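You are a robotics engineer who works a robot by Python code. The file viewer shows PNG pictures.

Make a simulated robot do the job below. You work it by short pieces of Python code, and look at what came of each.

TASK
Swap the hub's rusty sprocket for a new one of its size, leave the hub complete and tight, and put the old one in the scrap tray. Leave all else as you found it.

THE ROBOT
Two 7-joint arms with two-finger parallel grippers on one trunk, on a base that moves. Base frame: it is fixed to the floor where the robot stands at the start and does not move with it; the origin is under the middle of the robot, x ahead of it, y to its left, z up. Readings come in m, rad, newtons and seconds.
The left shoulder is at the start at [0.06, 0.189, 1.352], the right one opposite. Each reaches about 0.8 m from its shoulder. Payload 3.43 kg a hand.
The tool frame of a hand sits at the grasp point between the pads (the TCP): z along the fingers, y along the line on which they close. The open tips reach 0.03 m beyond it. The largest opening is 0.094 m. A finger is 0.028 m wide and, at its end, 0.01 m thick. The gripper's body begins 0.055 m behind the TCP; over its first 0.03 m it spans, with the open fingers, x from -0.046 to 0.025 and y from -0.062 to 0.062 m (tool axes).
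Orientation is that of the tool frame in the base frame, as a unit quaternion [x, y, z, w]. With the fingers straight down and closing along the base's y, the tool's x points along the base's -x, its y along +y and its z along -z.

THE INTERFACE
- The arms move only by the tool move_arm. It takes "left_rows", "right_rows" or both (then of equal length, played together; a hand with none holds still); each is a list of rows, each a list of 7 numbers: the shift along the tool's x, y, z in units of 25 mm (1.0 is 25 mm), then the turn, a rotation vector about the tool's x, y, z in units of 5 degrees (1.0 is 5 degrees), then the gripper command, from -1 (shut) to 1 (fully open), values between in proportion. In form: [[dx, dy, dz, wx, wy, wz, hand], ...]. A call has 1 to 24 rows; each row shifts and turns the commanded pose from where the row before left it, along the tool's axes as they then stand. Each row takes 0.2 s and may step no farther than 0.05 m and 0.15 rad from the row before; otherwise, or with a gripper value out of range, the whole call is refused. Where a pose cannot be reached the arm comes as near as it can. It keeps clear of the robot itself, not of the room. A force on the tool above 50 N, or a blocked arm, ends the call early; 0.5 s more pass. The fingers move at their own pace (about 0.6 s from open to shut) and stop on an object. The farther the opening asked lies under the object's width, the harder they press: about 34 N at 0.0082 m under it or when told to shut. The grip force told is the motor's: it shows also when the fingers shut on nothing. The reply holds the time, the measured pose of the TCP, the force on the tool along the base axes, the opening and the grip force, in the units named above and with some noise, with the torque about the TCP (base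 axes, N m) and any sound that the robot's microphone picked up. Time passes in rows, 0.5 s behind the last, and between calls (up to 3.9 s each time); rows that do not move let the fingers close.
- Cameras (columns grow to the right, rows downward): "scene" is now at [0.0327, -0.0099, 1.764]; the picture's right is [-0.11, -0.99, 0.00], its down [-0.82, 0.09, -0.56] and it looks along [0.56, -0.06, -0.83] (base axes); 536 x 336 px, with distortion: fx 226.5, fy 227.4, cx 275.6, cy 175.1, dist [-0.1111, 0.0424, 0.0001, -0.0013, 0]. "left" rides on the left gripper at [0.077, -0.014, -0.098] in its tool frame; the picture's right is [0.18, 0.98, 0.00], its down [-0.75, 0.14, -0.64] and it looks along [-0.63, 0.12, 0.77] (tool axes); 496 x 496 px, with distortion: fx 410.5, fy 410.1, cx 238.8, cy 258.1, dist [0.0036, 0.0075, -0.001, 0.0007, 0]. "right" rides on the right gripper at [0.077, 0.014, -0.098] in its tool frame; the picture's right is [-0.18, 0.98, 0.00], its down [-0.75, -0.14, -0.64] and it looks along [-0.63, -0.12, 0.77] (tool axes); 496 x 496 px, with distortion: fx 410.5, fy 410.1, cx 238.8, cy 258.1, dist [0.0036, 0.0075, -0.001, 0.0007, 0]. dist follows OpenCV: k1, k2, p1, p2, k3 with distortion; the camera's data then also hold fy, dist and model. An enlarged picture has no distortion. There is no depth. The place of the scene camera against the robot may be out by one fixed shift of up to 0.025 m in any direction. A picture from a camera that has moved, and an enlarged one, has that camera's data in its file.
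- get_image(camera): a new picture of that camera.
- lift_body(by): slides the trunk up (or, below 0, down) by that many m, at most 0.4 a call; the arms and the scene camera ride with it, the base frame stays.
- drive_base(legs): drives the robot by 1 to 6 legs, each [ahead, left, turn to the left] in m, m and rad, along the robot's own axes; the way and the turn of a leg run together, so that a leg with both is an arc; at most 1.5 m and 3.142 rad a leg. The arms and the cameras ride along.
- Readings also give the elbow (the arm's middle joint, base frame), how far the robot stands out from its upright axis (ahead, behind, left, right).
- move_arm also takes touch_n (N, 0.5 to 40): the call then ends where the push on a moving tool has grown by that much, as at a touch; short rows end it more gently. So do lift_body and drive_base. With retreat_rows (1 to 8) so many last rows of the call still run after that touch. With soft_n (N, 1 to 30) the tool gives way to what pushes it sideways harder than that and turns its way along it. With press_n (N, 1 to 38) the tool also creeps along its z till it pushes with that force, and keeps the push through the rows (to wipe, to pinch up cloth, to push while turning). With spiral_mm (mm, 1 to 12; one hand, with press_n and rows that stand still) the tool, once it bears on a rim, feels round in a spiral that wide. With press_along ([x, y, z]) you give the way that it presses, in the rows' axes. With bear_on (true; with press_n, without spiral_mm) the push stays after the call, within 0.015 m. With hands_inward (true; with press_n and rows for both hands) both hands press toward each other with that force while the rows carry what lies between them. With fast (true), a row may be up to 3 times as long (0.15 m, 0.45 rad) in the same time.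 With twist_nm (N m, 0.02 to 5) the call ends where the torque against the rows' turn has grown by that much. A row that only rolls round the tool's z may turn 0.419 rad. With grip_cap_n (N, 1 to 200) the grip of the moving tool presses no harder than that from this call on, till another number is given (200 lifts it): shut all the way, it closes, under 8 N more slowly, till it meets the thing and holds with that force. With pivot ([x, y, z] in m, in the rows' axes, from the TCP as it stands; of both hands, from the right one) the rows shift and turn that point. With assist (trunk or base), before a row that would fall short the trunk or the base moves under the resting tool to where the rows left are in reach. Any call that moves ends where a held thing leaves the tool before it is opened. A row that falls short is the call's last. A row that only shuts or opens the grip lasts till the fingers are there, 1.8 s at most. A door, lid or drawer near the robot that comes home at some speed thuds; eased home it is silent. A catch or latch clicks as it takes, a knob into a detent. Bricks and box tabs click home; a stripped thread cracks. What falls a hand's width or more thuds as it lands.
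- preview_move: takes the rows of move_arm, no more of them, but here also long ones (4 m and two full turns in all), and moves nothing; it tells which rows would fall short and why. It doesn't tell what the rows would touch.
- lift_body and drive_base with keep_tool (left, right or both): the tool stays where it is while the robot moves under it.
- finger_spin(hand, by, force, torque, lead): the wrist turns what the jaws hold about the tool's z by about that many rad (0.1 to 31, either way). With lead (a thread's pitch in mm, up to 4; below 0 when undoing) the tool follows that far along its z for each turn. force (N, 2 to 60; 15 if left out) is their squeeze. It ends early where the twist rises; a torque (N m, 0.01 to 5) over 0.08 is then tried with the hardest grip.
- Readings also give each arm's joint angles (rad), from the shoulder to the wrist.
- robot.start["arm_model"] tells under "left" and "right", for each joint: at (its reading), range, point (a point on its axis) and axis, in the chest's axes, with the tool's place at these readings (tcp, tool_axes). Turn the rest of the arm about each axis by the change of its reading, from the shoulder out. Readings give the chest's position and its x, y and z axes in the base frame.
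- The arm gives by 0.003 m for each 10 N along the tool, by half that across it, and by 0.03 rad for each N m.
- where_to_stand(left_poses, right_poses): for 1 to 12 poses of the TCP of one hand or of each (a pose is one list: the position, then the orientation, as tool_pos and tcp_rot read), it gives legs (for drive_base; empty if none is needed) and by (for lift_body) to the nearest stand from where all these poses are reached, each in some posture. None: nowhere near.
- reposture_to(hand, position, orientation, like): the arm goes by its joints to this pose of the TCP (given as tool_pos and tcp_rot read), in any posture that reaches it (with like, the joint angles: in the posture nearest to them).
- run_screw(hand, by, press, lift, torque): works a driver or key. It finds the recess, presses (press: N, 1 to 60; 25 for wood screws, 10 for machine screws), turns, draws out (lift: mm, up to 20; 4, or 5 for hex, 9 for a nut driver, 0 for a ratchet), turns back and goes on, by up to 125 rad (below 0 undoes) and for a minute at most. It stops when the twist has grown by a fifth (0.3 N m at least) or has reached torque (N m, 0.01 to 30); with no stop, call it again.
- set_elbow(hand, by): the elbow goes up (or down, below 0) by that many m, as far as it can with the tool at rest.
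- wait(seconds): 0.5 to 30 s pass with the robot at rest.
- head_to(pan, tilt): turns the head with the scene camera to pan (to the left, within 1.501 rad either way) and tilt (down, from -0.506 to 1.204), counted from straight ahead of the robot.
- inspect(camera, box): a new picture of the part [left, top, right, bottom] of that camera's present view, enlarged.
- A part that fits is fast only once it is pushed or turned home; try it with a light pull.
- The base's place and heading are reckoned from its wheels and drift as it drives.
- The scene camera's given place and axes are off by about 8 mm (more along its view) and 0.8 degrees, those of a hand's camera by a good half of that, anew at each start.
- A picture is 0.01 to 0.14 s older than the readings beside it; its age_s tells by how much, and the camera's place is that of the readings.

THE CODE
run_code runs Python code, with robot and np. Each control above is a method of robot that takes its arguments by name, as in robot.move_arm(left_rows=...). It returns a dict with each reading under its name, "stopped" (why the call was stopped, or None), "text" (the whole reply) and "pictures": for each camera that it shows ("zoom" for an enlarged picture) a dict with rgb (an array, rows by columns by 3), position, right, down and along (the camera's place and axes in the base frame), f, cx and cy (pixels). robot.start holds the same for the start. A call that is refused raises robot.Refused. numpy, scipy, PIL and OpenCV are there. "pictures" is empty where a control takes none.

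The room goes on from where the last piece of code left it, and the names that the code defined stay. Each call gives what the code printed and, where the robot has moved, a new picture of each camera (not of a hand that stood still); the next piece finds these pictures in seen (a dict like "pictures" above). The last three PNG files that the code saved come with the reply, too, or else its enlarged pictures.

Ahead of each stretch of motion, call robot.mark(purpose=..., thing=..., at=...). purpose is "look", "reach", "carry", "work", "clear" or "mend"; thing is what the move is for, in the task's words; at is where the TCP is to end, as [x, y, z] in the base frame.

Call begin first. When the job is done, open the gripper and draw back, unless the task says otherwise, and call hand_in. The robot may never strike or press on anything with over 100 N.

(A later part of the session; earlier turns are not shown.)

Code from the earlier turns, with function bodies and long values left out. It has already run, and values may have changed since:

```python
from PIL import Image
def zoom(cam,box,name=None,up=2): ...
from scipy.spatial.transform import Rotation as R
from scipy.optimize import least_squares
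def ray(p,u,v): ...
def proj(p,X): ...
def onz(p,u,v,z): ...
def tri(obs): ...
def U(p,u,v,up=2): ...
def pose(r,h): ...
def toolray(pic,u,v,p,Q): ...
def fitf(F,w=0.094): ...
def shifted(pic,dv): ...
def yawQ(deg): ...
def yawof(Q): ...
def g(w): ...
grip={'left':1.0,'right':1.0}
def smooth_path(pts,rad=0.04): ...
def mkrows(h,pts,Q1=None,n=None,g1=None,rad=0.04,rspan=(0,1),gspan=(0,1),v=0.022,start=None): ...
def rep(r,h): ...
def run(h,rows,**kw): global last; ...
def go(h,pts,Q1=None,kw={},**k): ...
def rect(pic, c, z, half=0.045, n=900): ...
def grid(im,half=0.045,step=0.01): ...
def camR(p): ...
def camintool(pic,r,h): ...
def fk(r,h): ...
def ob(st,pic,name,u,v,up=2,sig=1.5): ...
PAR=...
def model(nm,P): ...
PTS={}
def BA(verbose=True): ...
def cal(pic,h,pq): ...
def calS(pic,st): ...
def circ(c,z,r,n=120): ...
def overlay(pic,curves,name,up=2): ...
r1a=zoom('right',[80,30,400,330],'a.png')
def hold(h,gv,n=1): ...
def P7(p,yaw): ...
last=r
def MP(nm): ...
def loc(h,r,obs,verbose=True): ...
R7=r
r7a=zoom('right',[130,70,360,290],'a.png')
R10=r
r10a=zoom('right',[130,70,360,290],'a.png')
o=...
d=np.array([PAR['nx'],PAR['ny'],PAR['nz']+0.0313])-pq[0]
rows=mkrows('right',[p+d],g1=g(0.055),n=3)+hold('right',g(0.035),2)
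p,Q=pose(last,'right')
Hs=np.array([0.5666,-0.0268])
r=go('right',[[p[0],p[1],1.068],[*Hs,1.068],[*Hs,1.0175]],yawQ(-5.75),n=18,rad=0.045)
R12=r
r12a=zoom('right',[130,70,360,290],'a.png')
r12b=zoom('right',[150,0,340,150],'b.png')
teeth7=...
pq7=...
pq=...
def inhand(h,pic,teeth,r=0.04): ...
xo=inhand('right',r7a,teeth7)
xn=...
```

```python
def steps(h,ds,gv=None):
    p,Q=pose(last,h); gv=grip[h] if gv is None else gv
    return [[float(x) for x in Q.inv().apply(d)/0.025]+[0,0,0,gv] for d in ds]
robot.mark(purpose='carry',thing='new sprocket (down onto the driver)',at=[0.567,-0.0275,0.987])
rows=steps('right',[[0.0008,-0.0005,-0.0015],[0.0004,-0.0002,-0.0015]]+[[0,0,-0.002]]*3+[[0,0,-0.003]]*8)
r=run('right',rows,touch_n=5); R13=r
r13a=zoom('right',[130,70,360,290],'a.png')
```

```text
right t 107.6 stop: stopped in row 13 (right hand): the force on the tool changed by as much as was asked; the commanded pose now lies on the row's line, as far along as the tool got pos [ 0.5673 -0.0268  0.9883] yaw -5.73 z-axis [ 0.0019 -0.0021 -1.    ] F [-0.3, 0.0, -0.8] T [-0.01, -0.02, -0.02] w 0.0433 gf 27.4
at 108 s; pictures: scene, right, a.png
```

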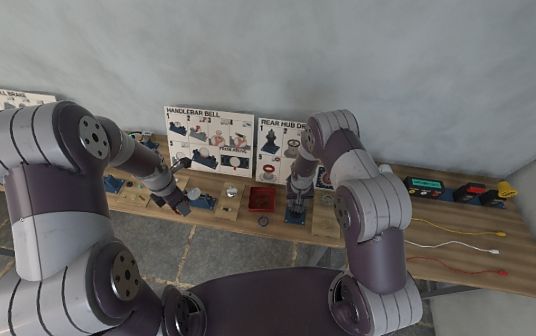

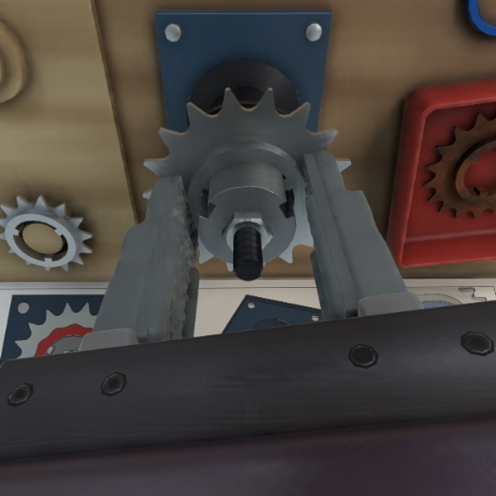

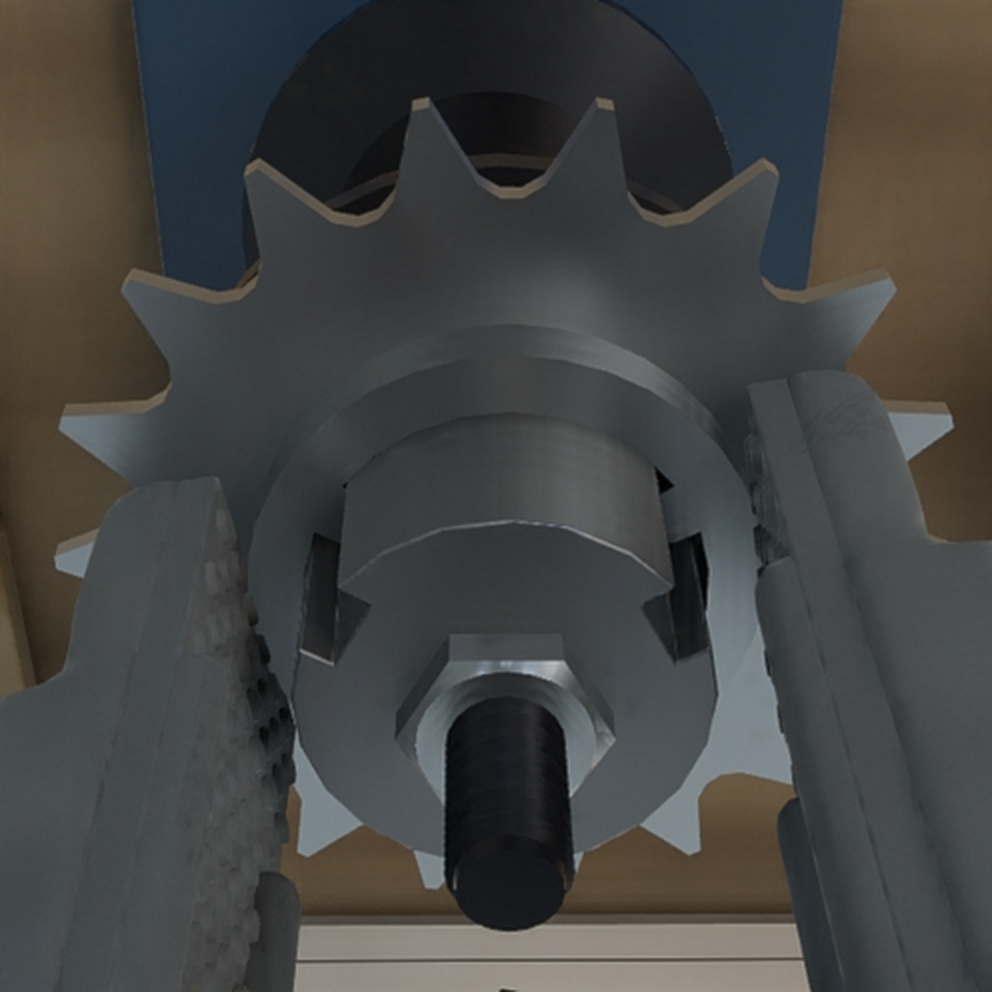

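```python
p,Q=pose(last,'right')
robot.mark(purpose='work',thing='new sprocket (press home)',at=list(p-[0,0,0.001]))
r=run('right',hold('right',grip['right'],3),press_n=10); R14=r
print(r['text'][-400:])
r14a=zoom('right',[130,70,360,290],'a.png')
```

```text
right t 108.4 stop: None pos [ 0.5673 -0.0271  0.988 ] yaw -5.73 z-axis [ 0.0019 -0.0021 -1.    ] F [-1.9, -1.7, 10.5] T [-0.03, 0.03, 0.01] w 0.0431 gf 33.7
7, 0.22]
right_elbow: [0.4673, -0.0395, 1.4478]
right joints allow a turn about the tool's z of: [2.793, -3.142]
trunk travel left (down, up): [-0.926, 0.064]
robot x, y, heading: [0.126, 0.1209, -0.005]
stands out: [0.488, 0.235, 0.3, 0.261]
chest position: [0.1276, 0.1198, 1.3534]
chest axes: [[1.0, -0.0011, -0.0007], [0.0011, 1.0, -0.0003], [0.0007, 0.0003, 1.0]]
head pan, tilt: [-0.108, 0.976]
at 108 s; pictures: scene, a.png
```

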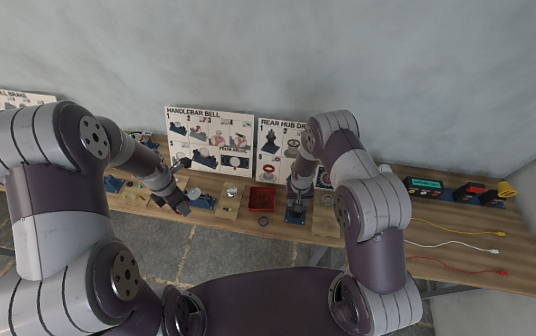

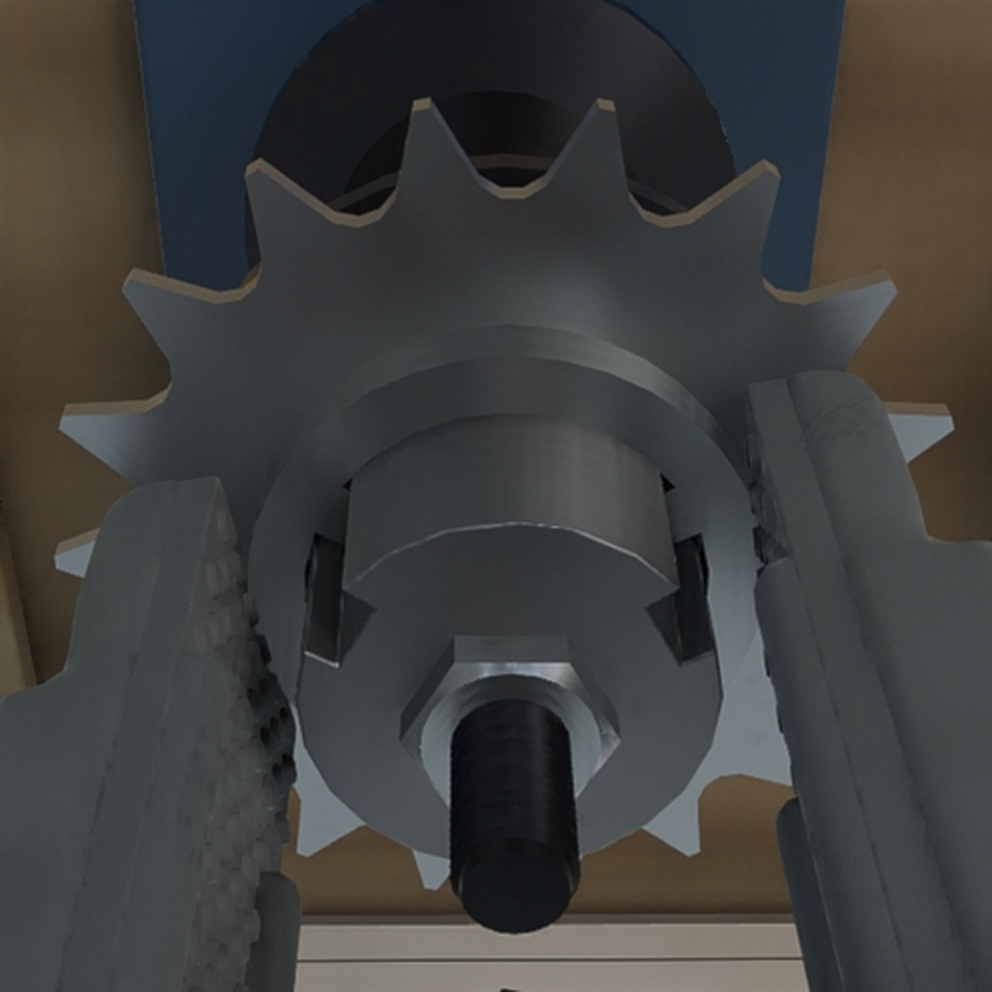

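```python
p,Q=pose(last,'right')
robot.mark(purpose='clear',thing='new sprocket',at=list(p))
r=run('right',hold('right',g(0.060),1))
B=np.array([0.5520,0.1150])
robot.mark(purpose='reach',thing='blue spacer on the bench',at=[B[0],B[1],0.8812])
r=go('right',[[p[0],p[1],1.06],[*B,1.06],[*B,0.886]],yawQ(-5.8),n=18,rad=0.045); R15=r
r15a=zoom('right',[130,70,360,290],'a.png')
pc=cal(r15a,'right',pose(R15,'right')); p,Q=pose(R15,'right')
Image.fromarray(grid(rect(pc,p[:2],0.855,0.03),0.03,0.005)).save('b.png')
```

```text
right t 109.8 stop: None pos [ 0.569  -0.027   0.9888] yaw -5.73 z-axis [-0.0002 -0.004  -1.    ] F [0.5, 0.2, -0.3] T [-0.01, 0.01, -0.03] w 0.0603 gf 0.1
right t 113.9 stop: None pos [0.551  0.1148 0.8809] yaw -5.84 z-axis [-0.0001 -0.002  -1.    ] F [-0.3, 0.2, 0.0] T [0.01, 0.01, 0.0] w 0.0603 gf 0.1
at 114 s; pictures: scene, right, a.png, b.png
```

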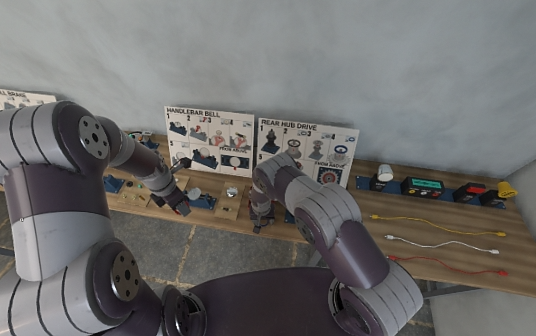

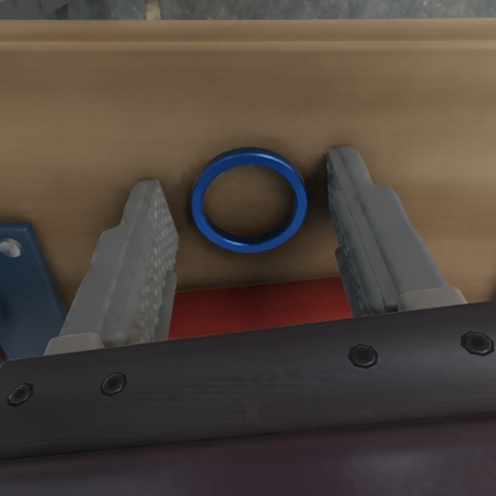

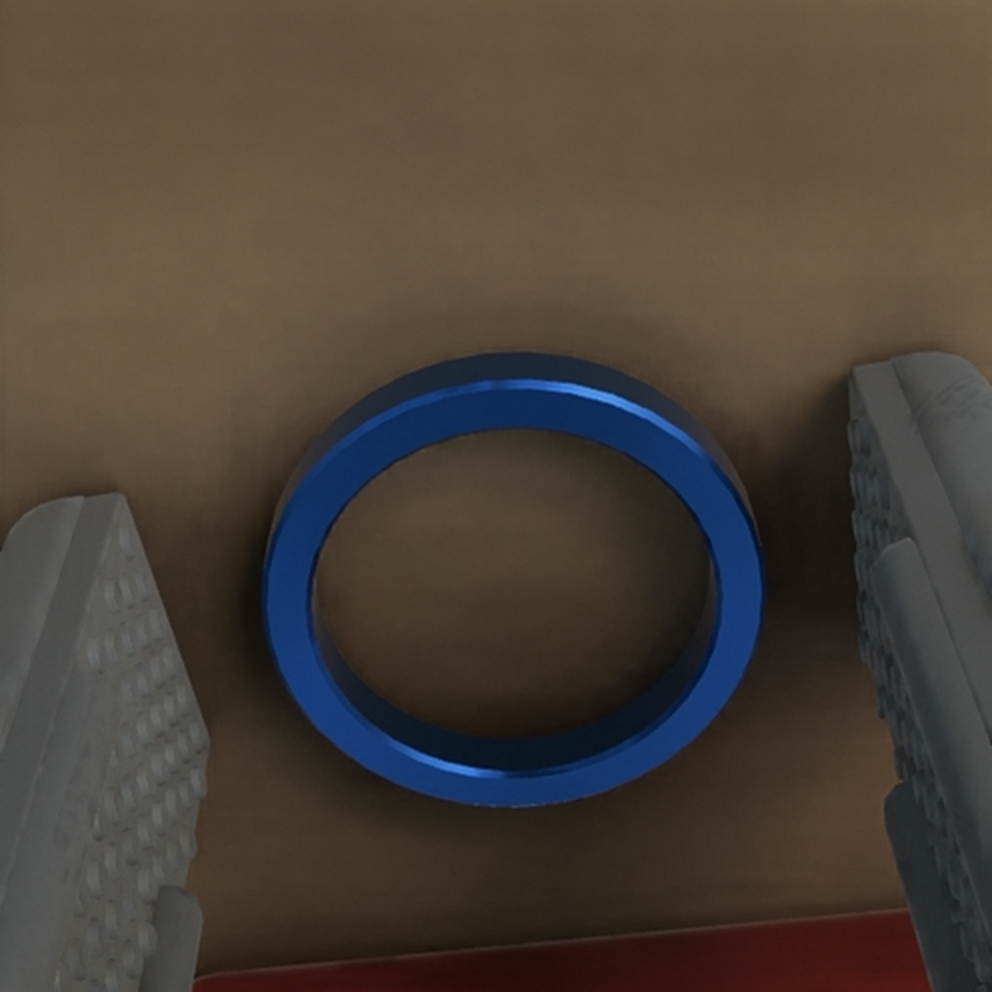

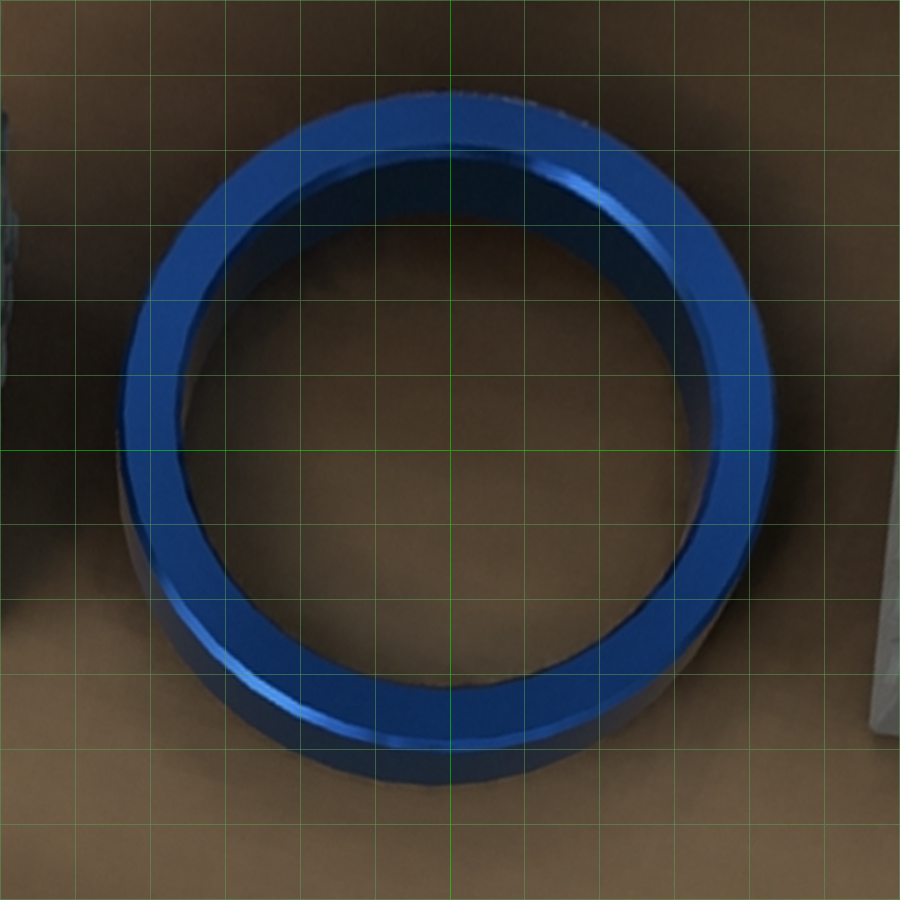

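```python
r=run('right',hold('right',g(0.038),2)); R16=r
r16a=zoom('right',[130,70,360,290],'a.png')
assert 0.040<r['right_gripper_width']<0.0445 and r['right_gripper_force']>8
p,Q=pose(last,'right'); Hs=np.array([0.5673-0.002,-0.0270])
robot.mark(purpose='carry',thing='blue spacer (back onto the hub)',at=[Hs[0],Hs[1],0.994])
r=go('right',[[p[0],p[1],1.063],[*Hs,1.063],[*Hs,1.016]],yawQ(-5.8),n=18,rad=0.045); R17=r
r17a=zoom('right',[130,70,360,290],'b.png'); r17b=zoom('right',[150,0,340,150],'c.png')
```

```text
right t 114.6 stop: None pos [0.5507 0.1152 0.8811] yaw -5.73 z-axis [-0.0019  0.0021 -1.    ] F [-0.4, 0.4, -0.1] T [0.0, -0.02, -0.01] w 0.0419 gf 16.7
right t 118.6 stop: None pos [ 0.5644 -0.0285  1.0141] yaw -5.84 z-axis [-0.0002 -0.004  -1.    ] F [-0.1, -0.6, 0.3] T [0.01, -0.02, -0.01] w 0.0419 gf 16.5
at 119 s; pictures: scene, right, a.png, b.png, c.png
```

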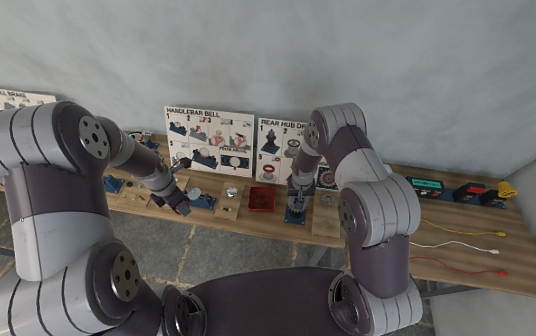

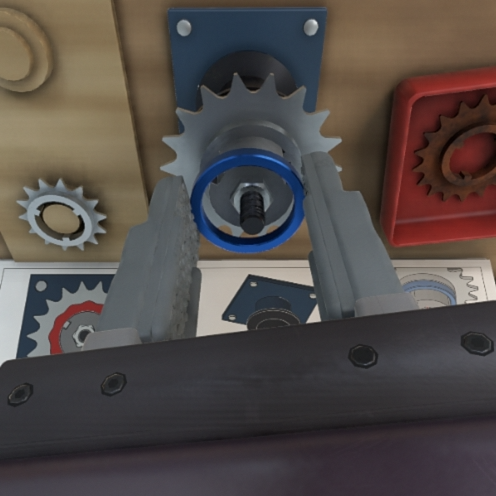

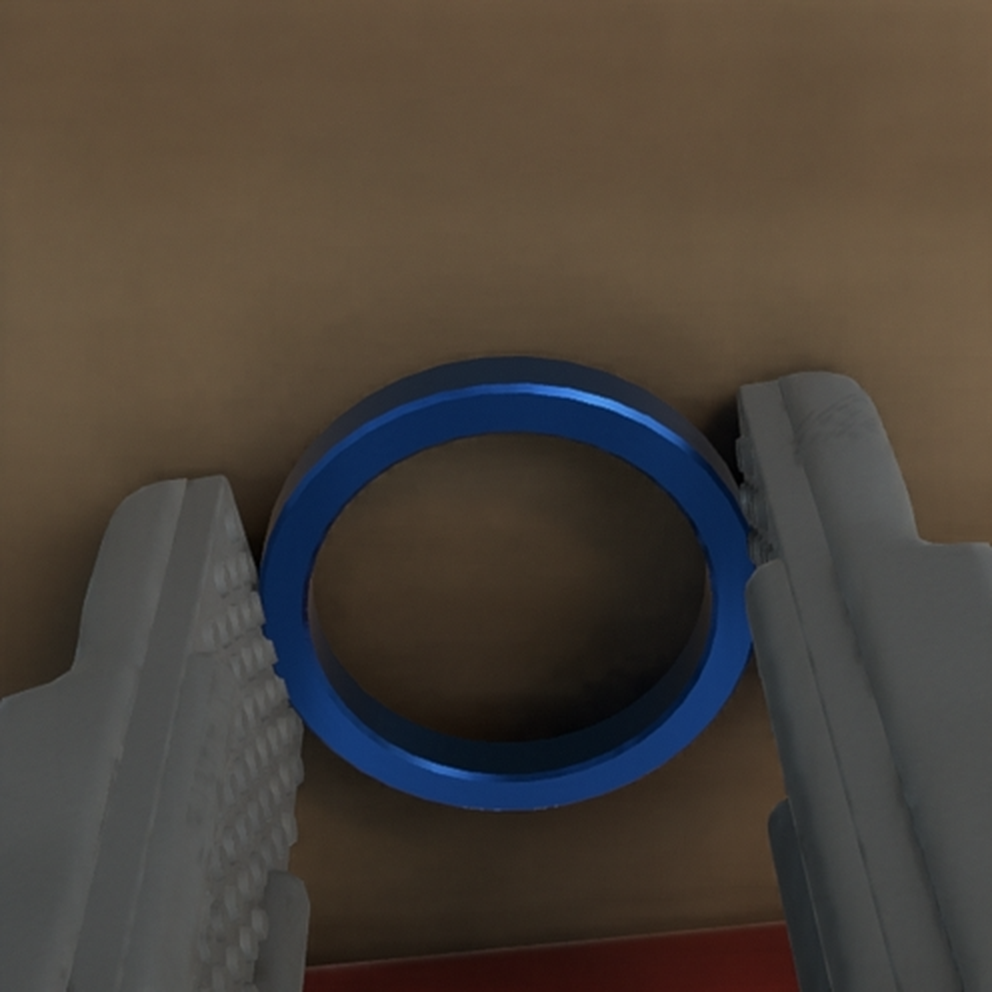

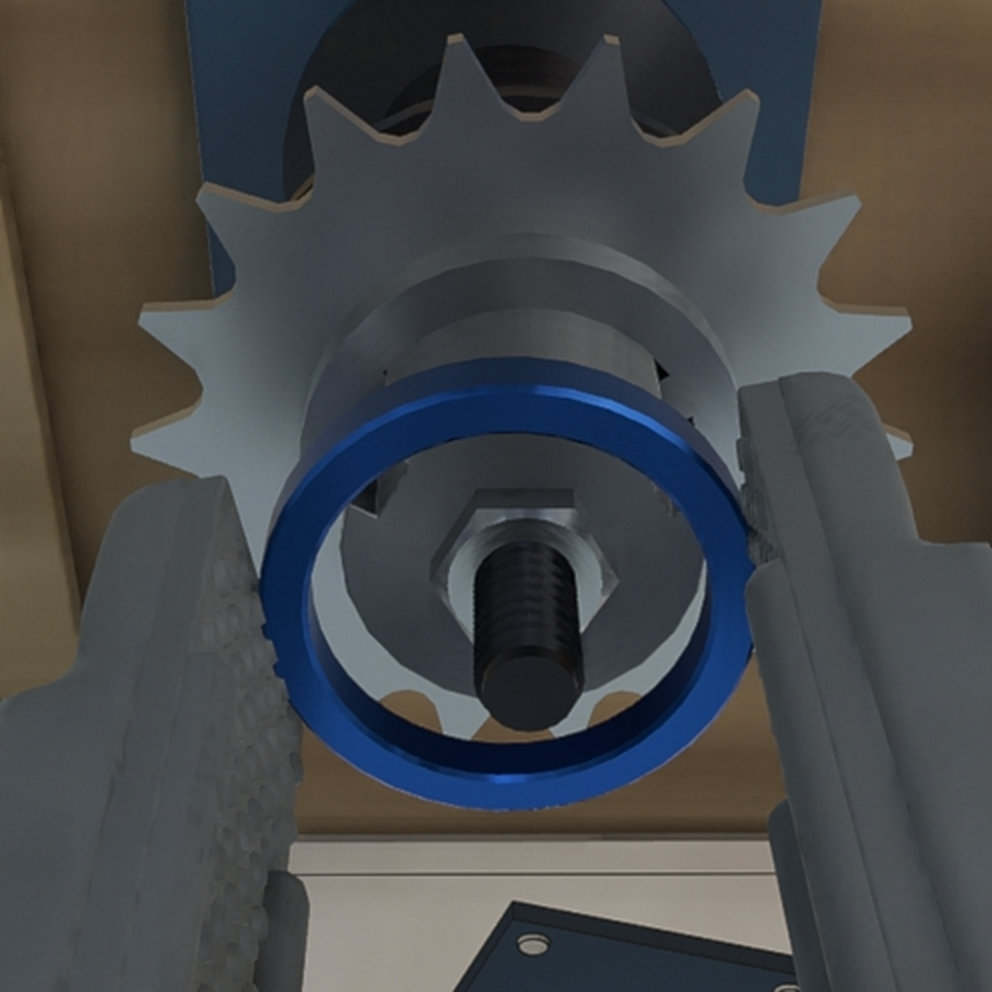

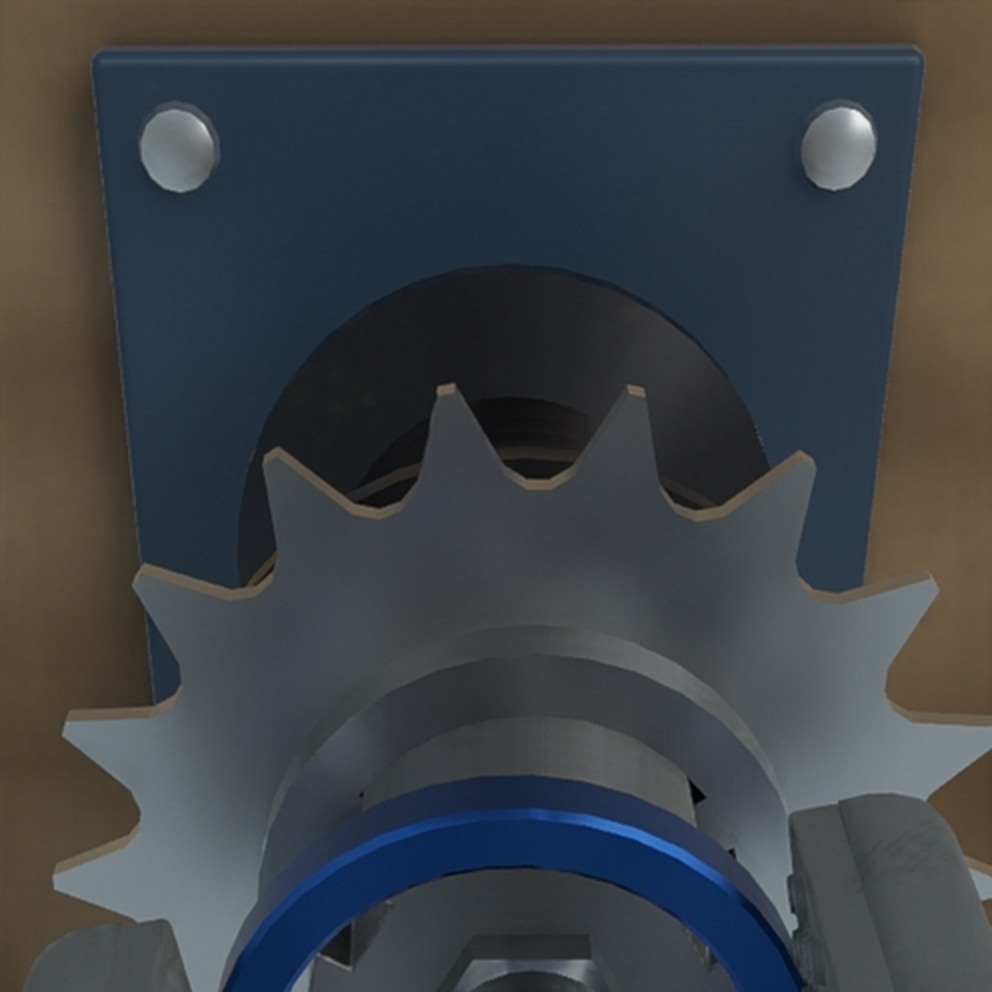

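```python
pq=loc('right',R17,[(r17a,'axle',529,693),(r17a,'n1',476,489),(r17a,'n2',573,489),(r17a,'g1a',377,515),(r17b,'bNR',178,150),(r17b,'bNL',838,148)])
pq_b=loc('right',R17,[(r17a,('old',k),*uv) for k,uv in {9:(456,42),8:(611,44),7:(753,98),6:(858,198),5:(910,323),4:(912,452),10:(310,95),11:(199,194),12:(140,317),13:(133,445)}.items()])
pc=cal(r17a,'right',pq); c=[PAR['hx'],PAR['hy']]
ztop=pq[0][2]-(0.8811-0.855)
Image.fromarray(grid(rect(pc,c,ztop,0.03),0.03,0.005)).save('a.png')
```

```text
model-frame minus reading [0.0019 0.0022 0.0005] [-0.0249  0.0054 -0.0088] rms px 1.099867422097894 tool in model frame [ 0.5663 -0.0263  1.0146]
model-frame minus reading [0.0011 0.002  0.0008] [-0.0213  0.029   0.6172] rms px 1.1230070676923574 tool in model frame [ 0.5655 -0.0265  1.0149]
at 119 s; pictures: a.png
```

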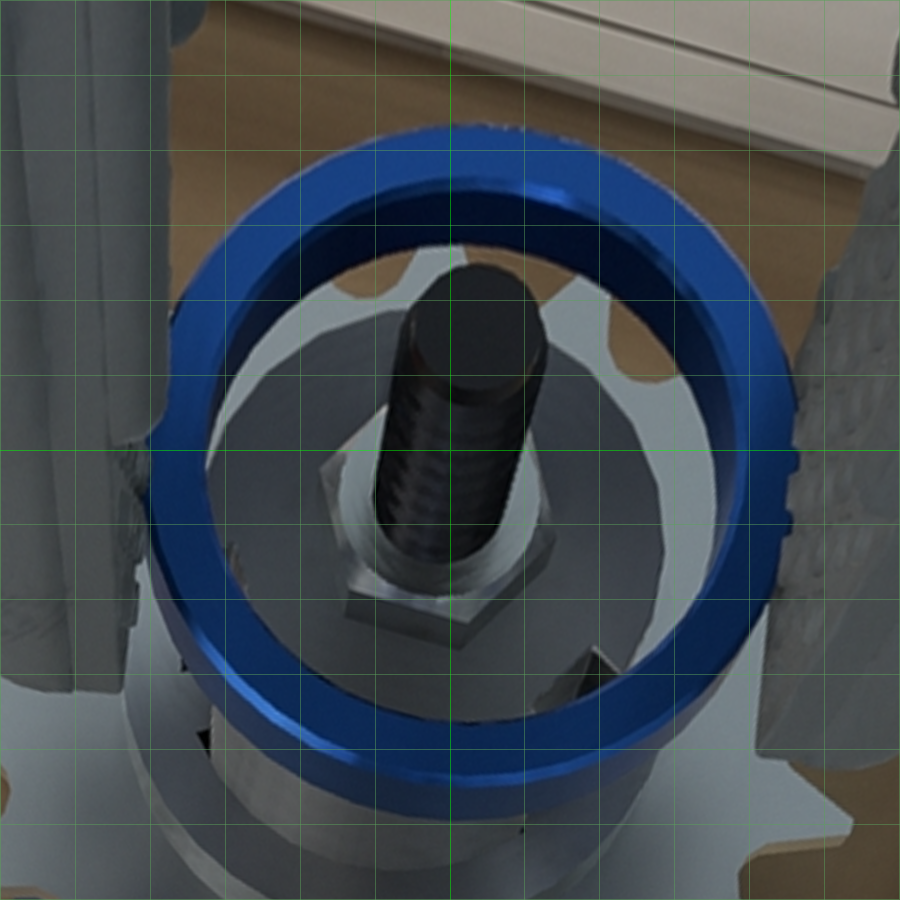

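```python
robot.mark(purpose='carry',thing='blue spacer (down onto the sprocket)',at=[0.565,-0.0268,0.9935])
rows=steps('right',[[0.0003,0.0011,-0.0015],[0.0001,0.0006,-0.0015]]+[[0,0,-0.002]]*3+[[0,0,-0.003]]*5)
r=run('right',rows,touch_n=3.5); R18=r
r18a=zoom('right',[130,70,360,290],'a.png')
```

```text
right t 120.3 stop: stopped in row 6 (right hand): the force on the tool changed by as much as was asked; the commanded pose now lies on the row's line, as far along as the tool got pos [ 0.5645 -0.026   1.0091] yaw -5.85 z-axis [ 0.0018 -0.0041 -1.    ] F [-0.1, 0.6, 0.1] T [0.0, -0.02, -0.02] w 0.0419 gf 16.9
at 120 s; pictures: scene, right, a.png
```

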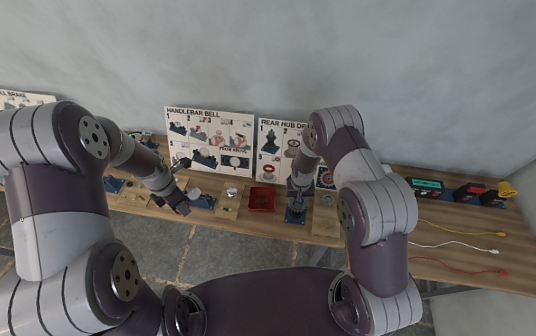

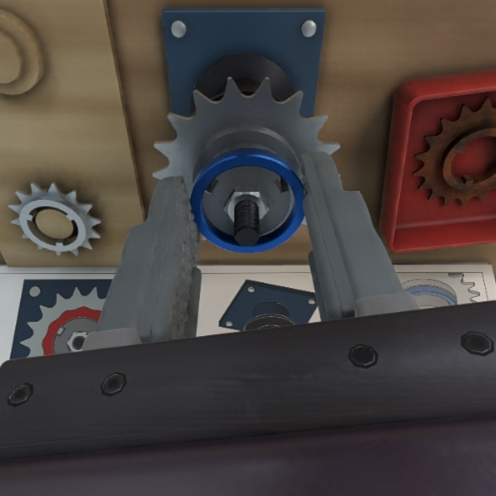

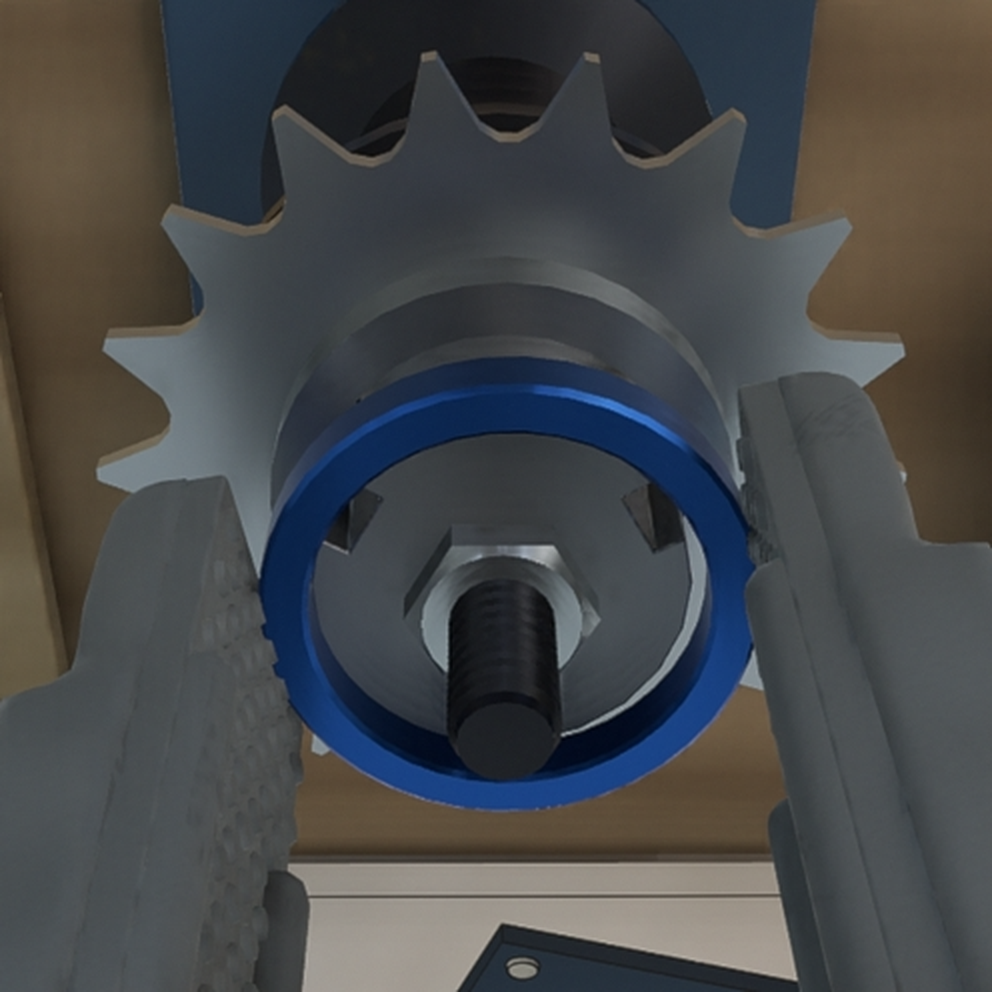

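```python
pq=loc('right',R18,[(r18a,'axle',504,741),(r18a,'n1',452,524),(r18a,'n2',553,524),(r18a,'g1a',349,552),(r18a,'g1b',382,499),(r18a,'g2a',623,499),(r18a,'g2b',653,552)])
robot.mark(purpose='carry',thing='blue spacer (down onto the sprocket)',at=[0.5643,-0.0267,0.9935])
rows=steps('right',[[-0.0001,-0.0003,0]]*3+[[0,0,0]]*3)
r=run('right',rows,press_n=3); R19=r
print(r['text'][-300:])
r19a=zoom('right',[130,70,360,290],'a.png')
```

```text
model-frame minus reading [ 0.0024  0.0017 -0.0009] [-0.0178 -0.0247  0.2445] rms px 1.4045199457896935 tool in model frame [ 0.5669 -0.0243  1.0082]
right t 122.0 stop: None pos [ 0.5661 -0.0269  1.0026] yaw -5.85 z-axis [ 0.0018 -0.0041 -1.    ] F [1.2, 0.0, 0.2] T [0.0, -0.02, 0.0] w 0.0419 gf 16.2
[2.793, -3.142]
trunk travel left (down, up): [-0.926, 0.064]
robot x, y, heading: [0.126, 0.121, -0.005]
stands out: [0.486, 0.235, 0.3, 0.261]
chest position: [0.1298, 0.1195, 1.3536]
chest axes: [[1.0, -0.001, -0.0019], [0.001, 1.0, -0.0003], [0.0019, 0.0003, 1.0]]
head pan, tilt: [-0.108, 0.976]
at 122 s; pictures: scene, right, a.png
```

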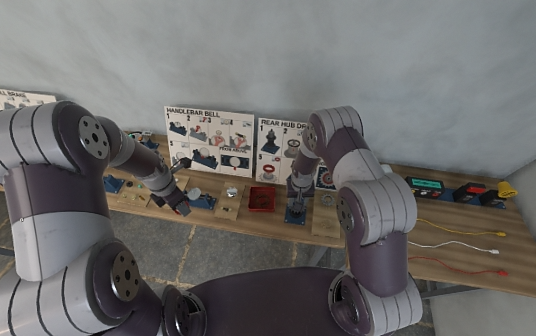

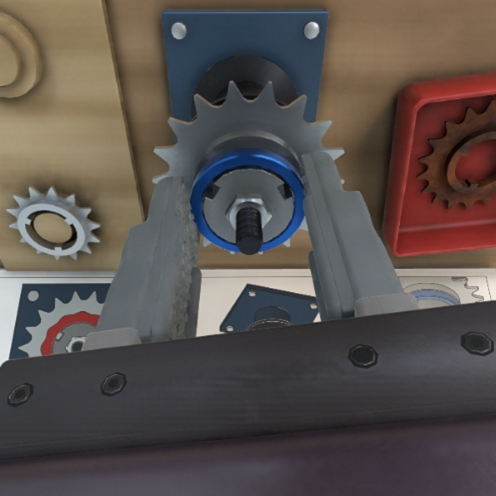

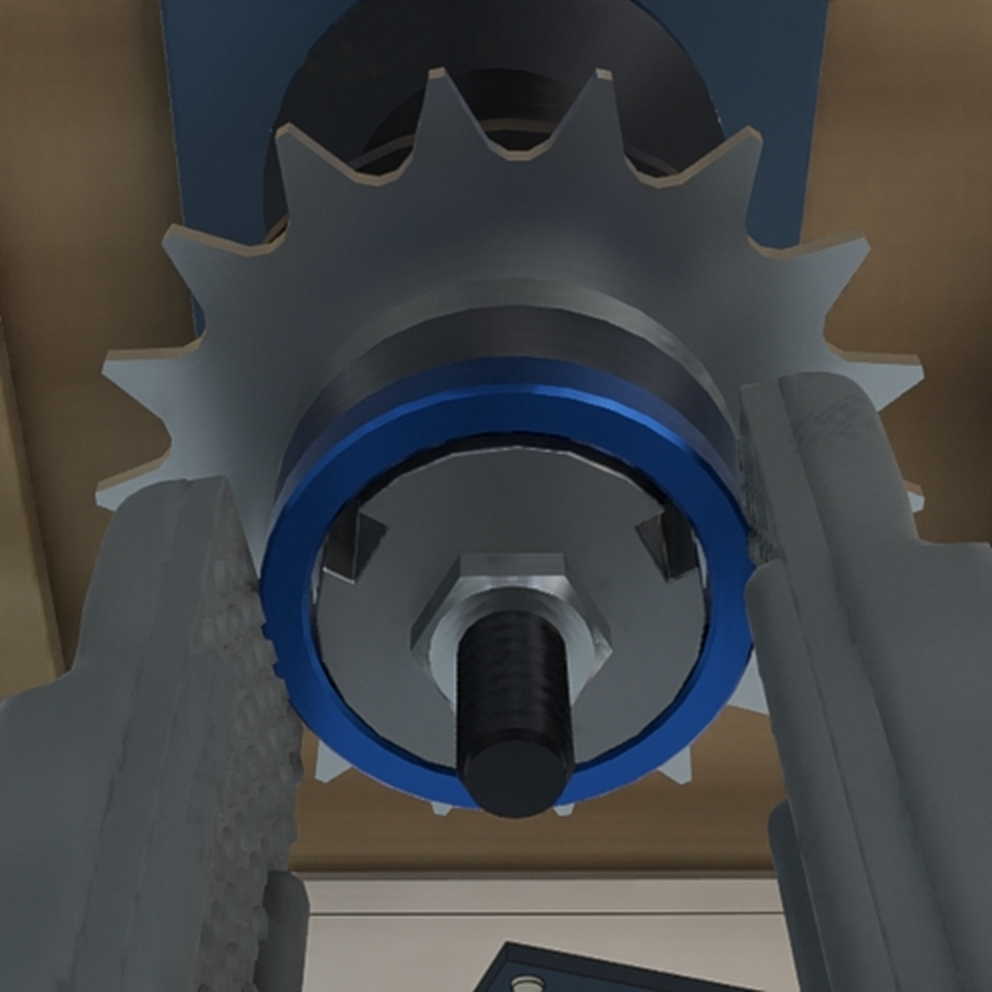

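```python
rows=steps('right',[[0,0,-0.0025]]*6)
r=run('right',rows,touch_n=5); R20=r
r20a=zoom('right',[130,70,360,290],'a.png')
```

```text
right t 123.7 stop: stopped in row 6 (right hand): the force on the tool changed by as much as was asked; the commanded pose now lies on the row's line, as far along as the tool got pos [ 0.5649 -0.0265  0.9927] yaw -5.85 z-axis [ 0.0018 -0.0041 -1.    ] F [2.0, -0.9, -0.3] T [-0.01, 0.02, -0.01] w 0.0419 gf 16.7
at 124 s; pictures: scene, right, a.png
```

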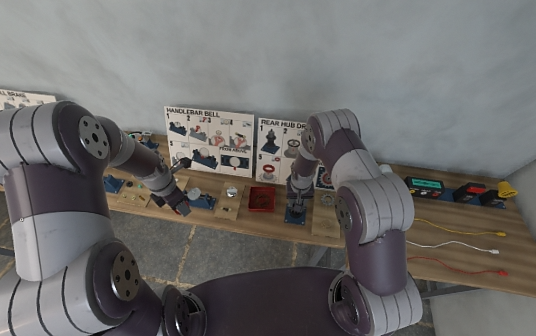

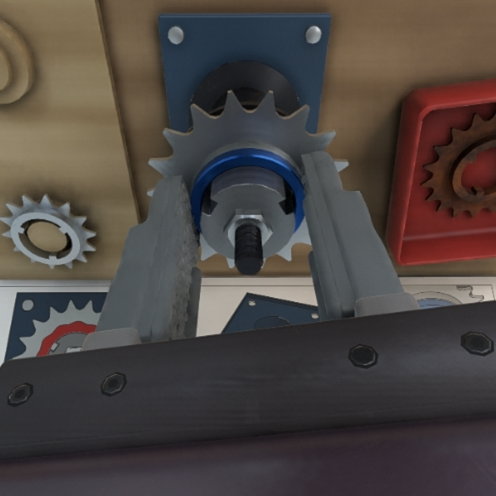

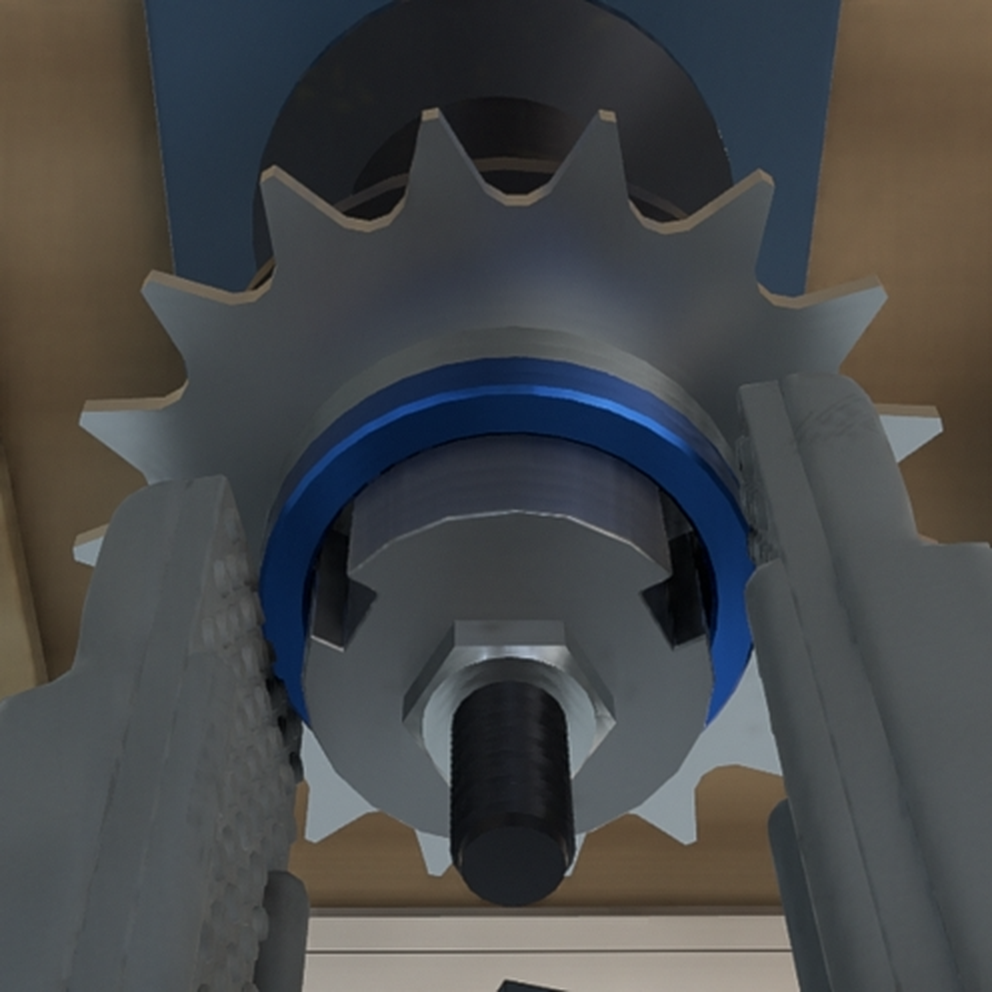

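```python
p,Q=pose(last,'right'); RP=np.array([0.42,-0.215,1.19])
print(proj(cal(seen['right'],'right',(RP,yawQ(60))),[0.567,-0.027,0.972]))
robot.mark(purpose='clear',thing='blue spacer',at=list(RP))
rows=hold('right',g(0.060),1); grip['right']=g(0.060)
rows+=mkrows('right',[[p[0],p[1],1.085],RP],yawQ(60),g1=1.0,n=16,rad=0.05,rspan=(0.2,1),gspan=(0.2,1))
pv=robot.preview_move(right_rows=rows)['text']; print(pv)
if 'every row' in pv:
    r=run('right',rows[:1]); r=run('right',rows[1:]); R21=r
    r21a=zoom('right',[200,245,290,325],'a.png'); s12=zoom('scene',[275,188,320,226],'b.png'); l7a=zoom('left',[130,70,350,290],'c.png')
    rep(r,'left')
```

```text
[[249.3465 292.8158]]
every row is in reach
right t 124.3 stop: None pos [ 0.5634 -0.027   0.9926] yaw -5.85 z-axis [ 0.0017 -0.0061 -1.    ] F [-0.2, 0.2, -0.2] T [-0.02, 0.03, 0.0] w 0.06 gf 0.2
right t 128.1 stop: None pos [ 0.4187 -0.2176  1.19  ] yaw 60.00 z-axis [-0.001   0.0017 -1.    ] F [0.1, -0.7, -0.5] T [-0.01, -0.01, 0.02] w 0.0939 gf 0.0
left t 128.1 stop: None pos [0.5176 0.3677 1.1505] yaw 130.31 z-axis [ 0.0098  0.0021 -0.9999] F [-0.1, 0.3, 0.5] T [-0.03, -0.01, -0.01] w 0.0476 gf 20.1
at 128 s; pictures: scene, right, a.png, b.png, c.png
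```

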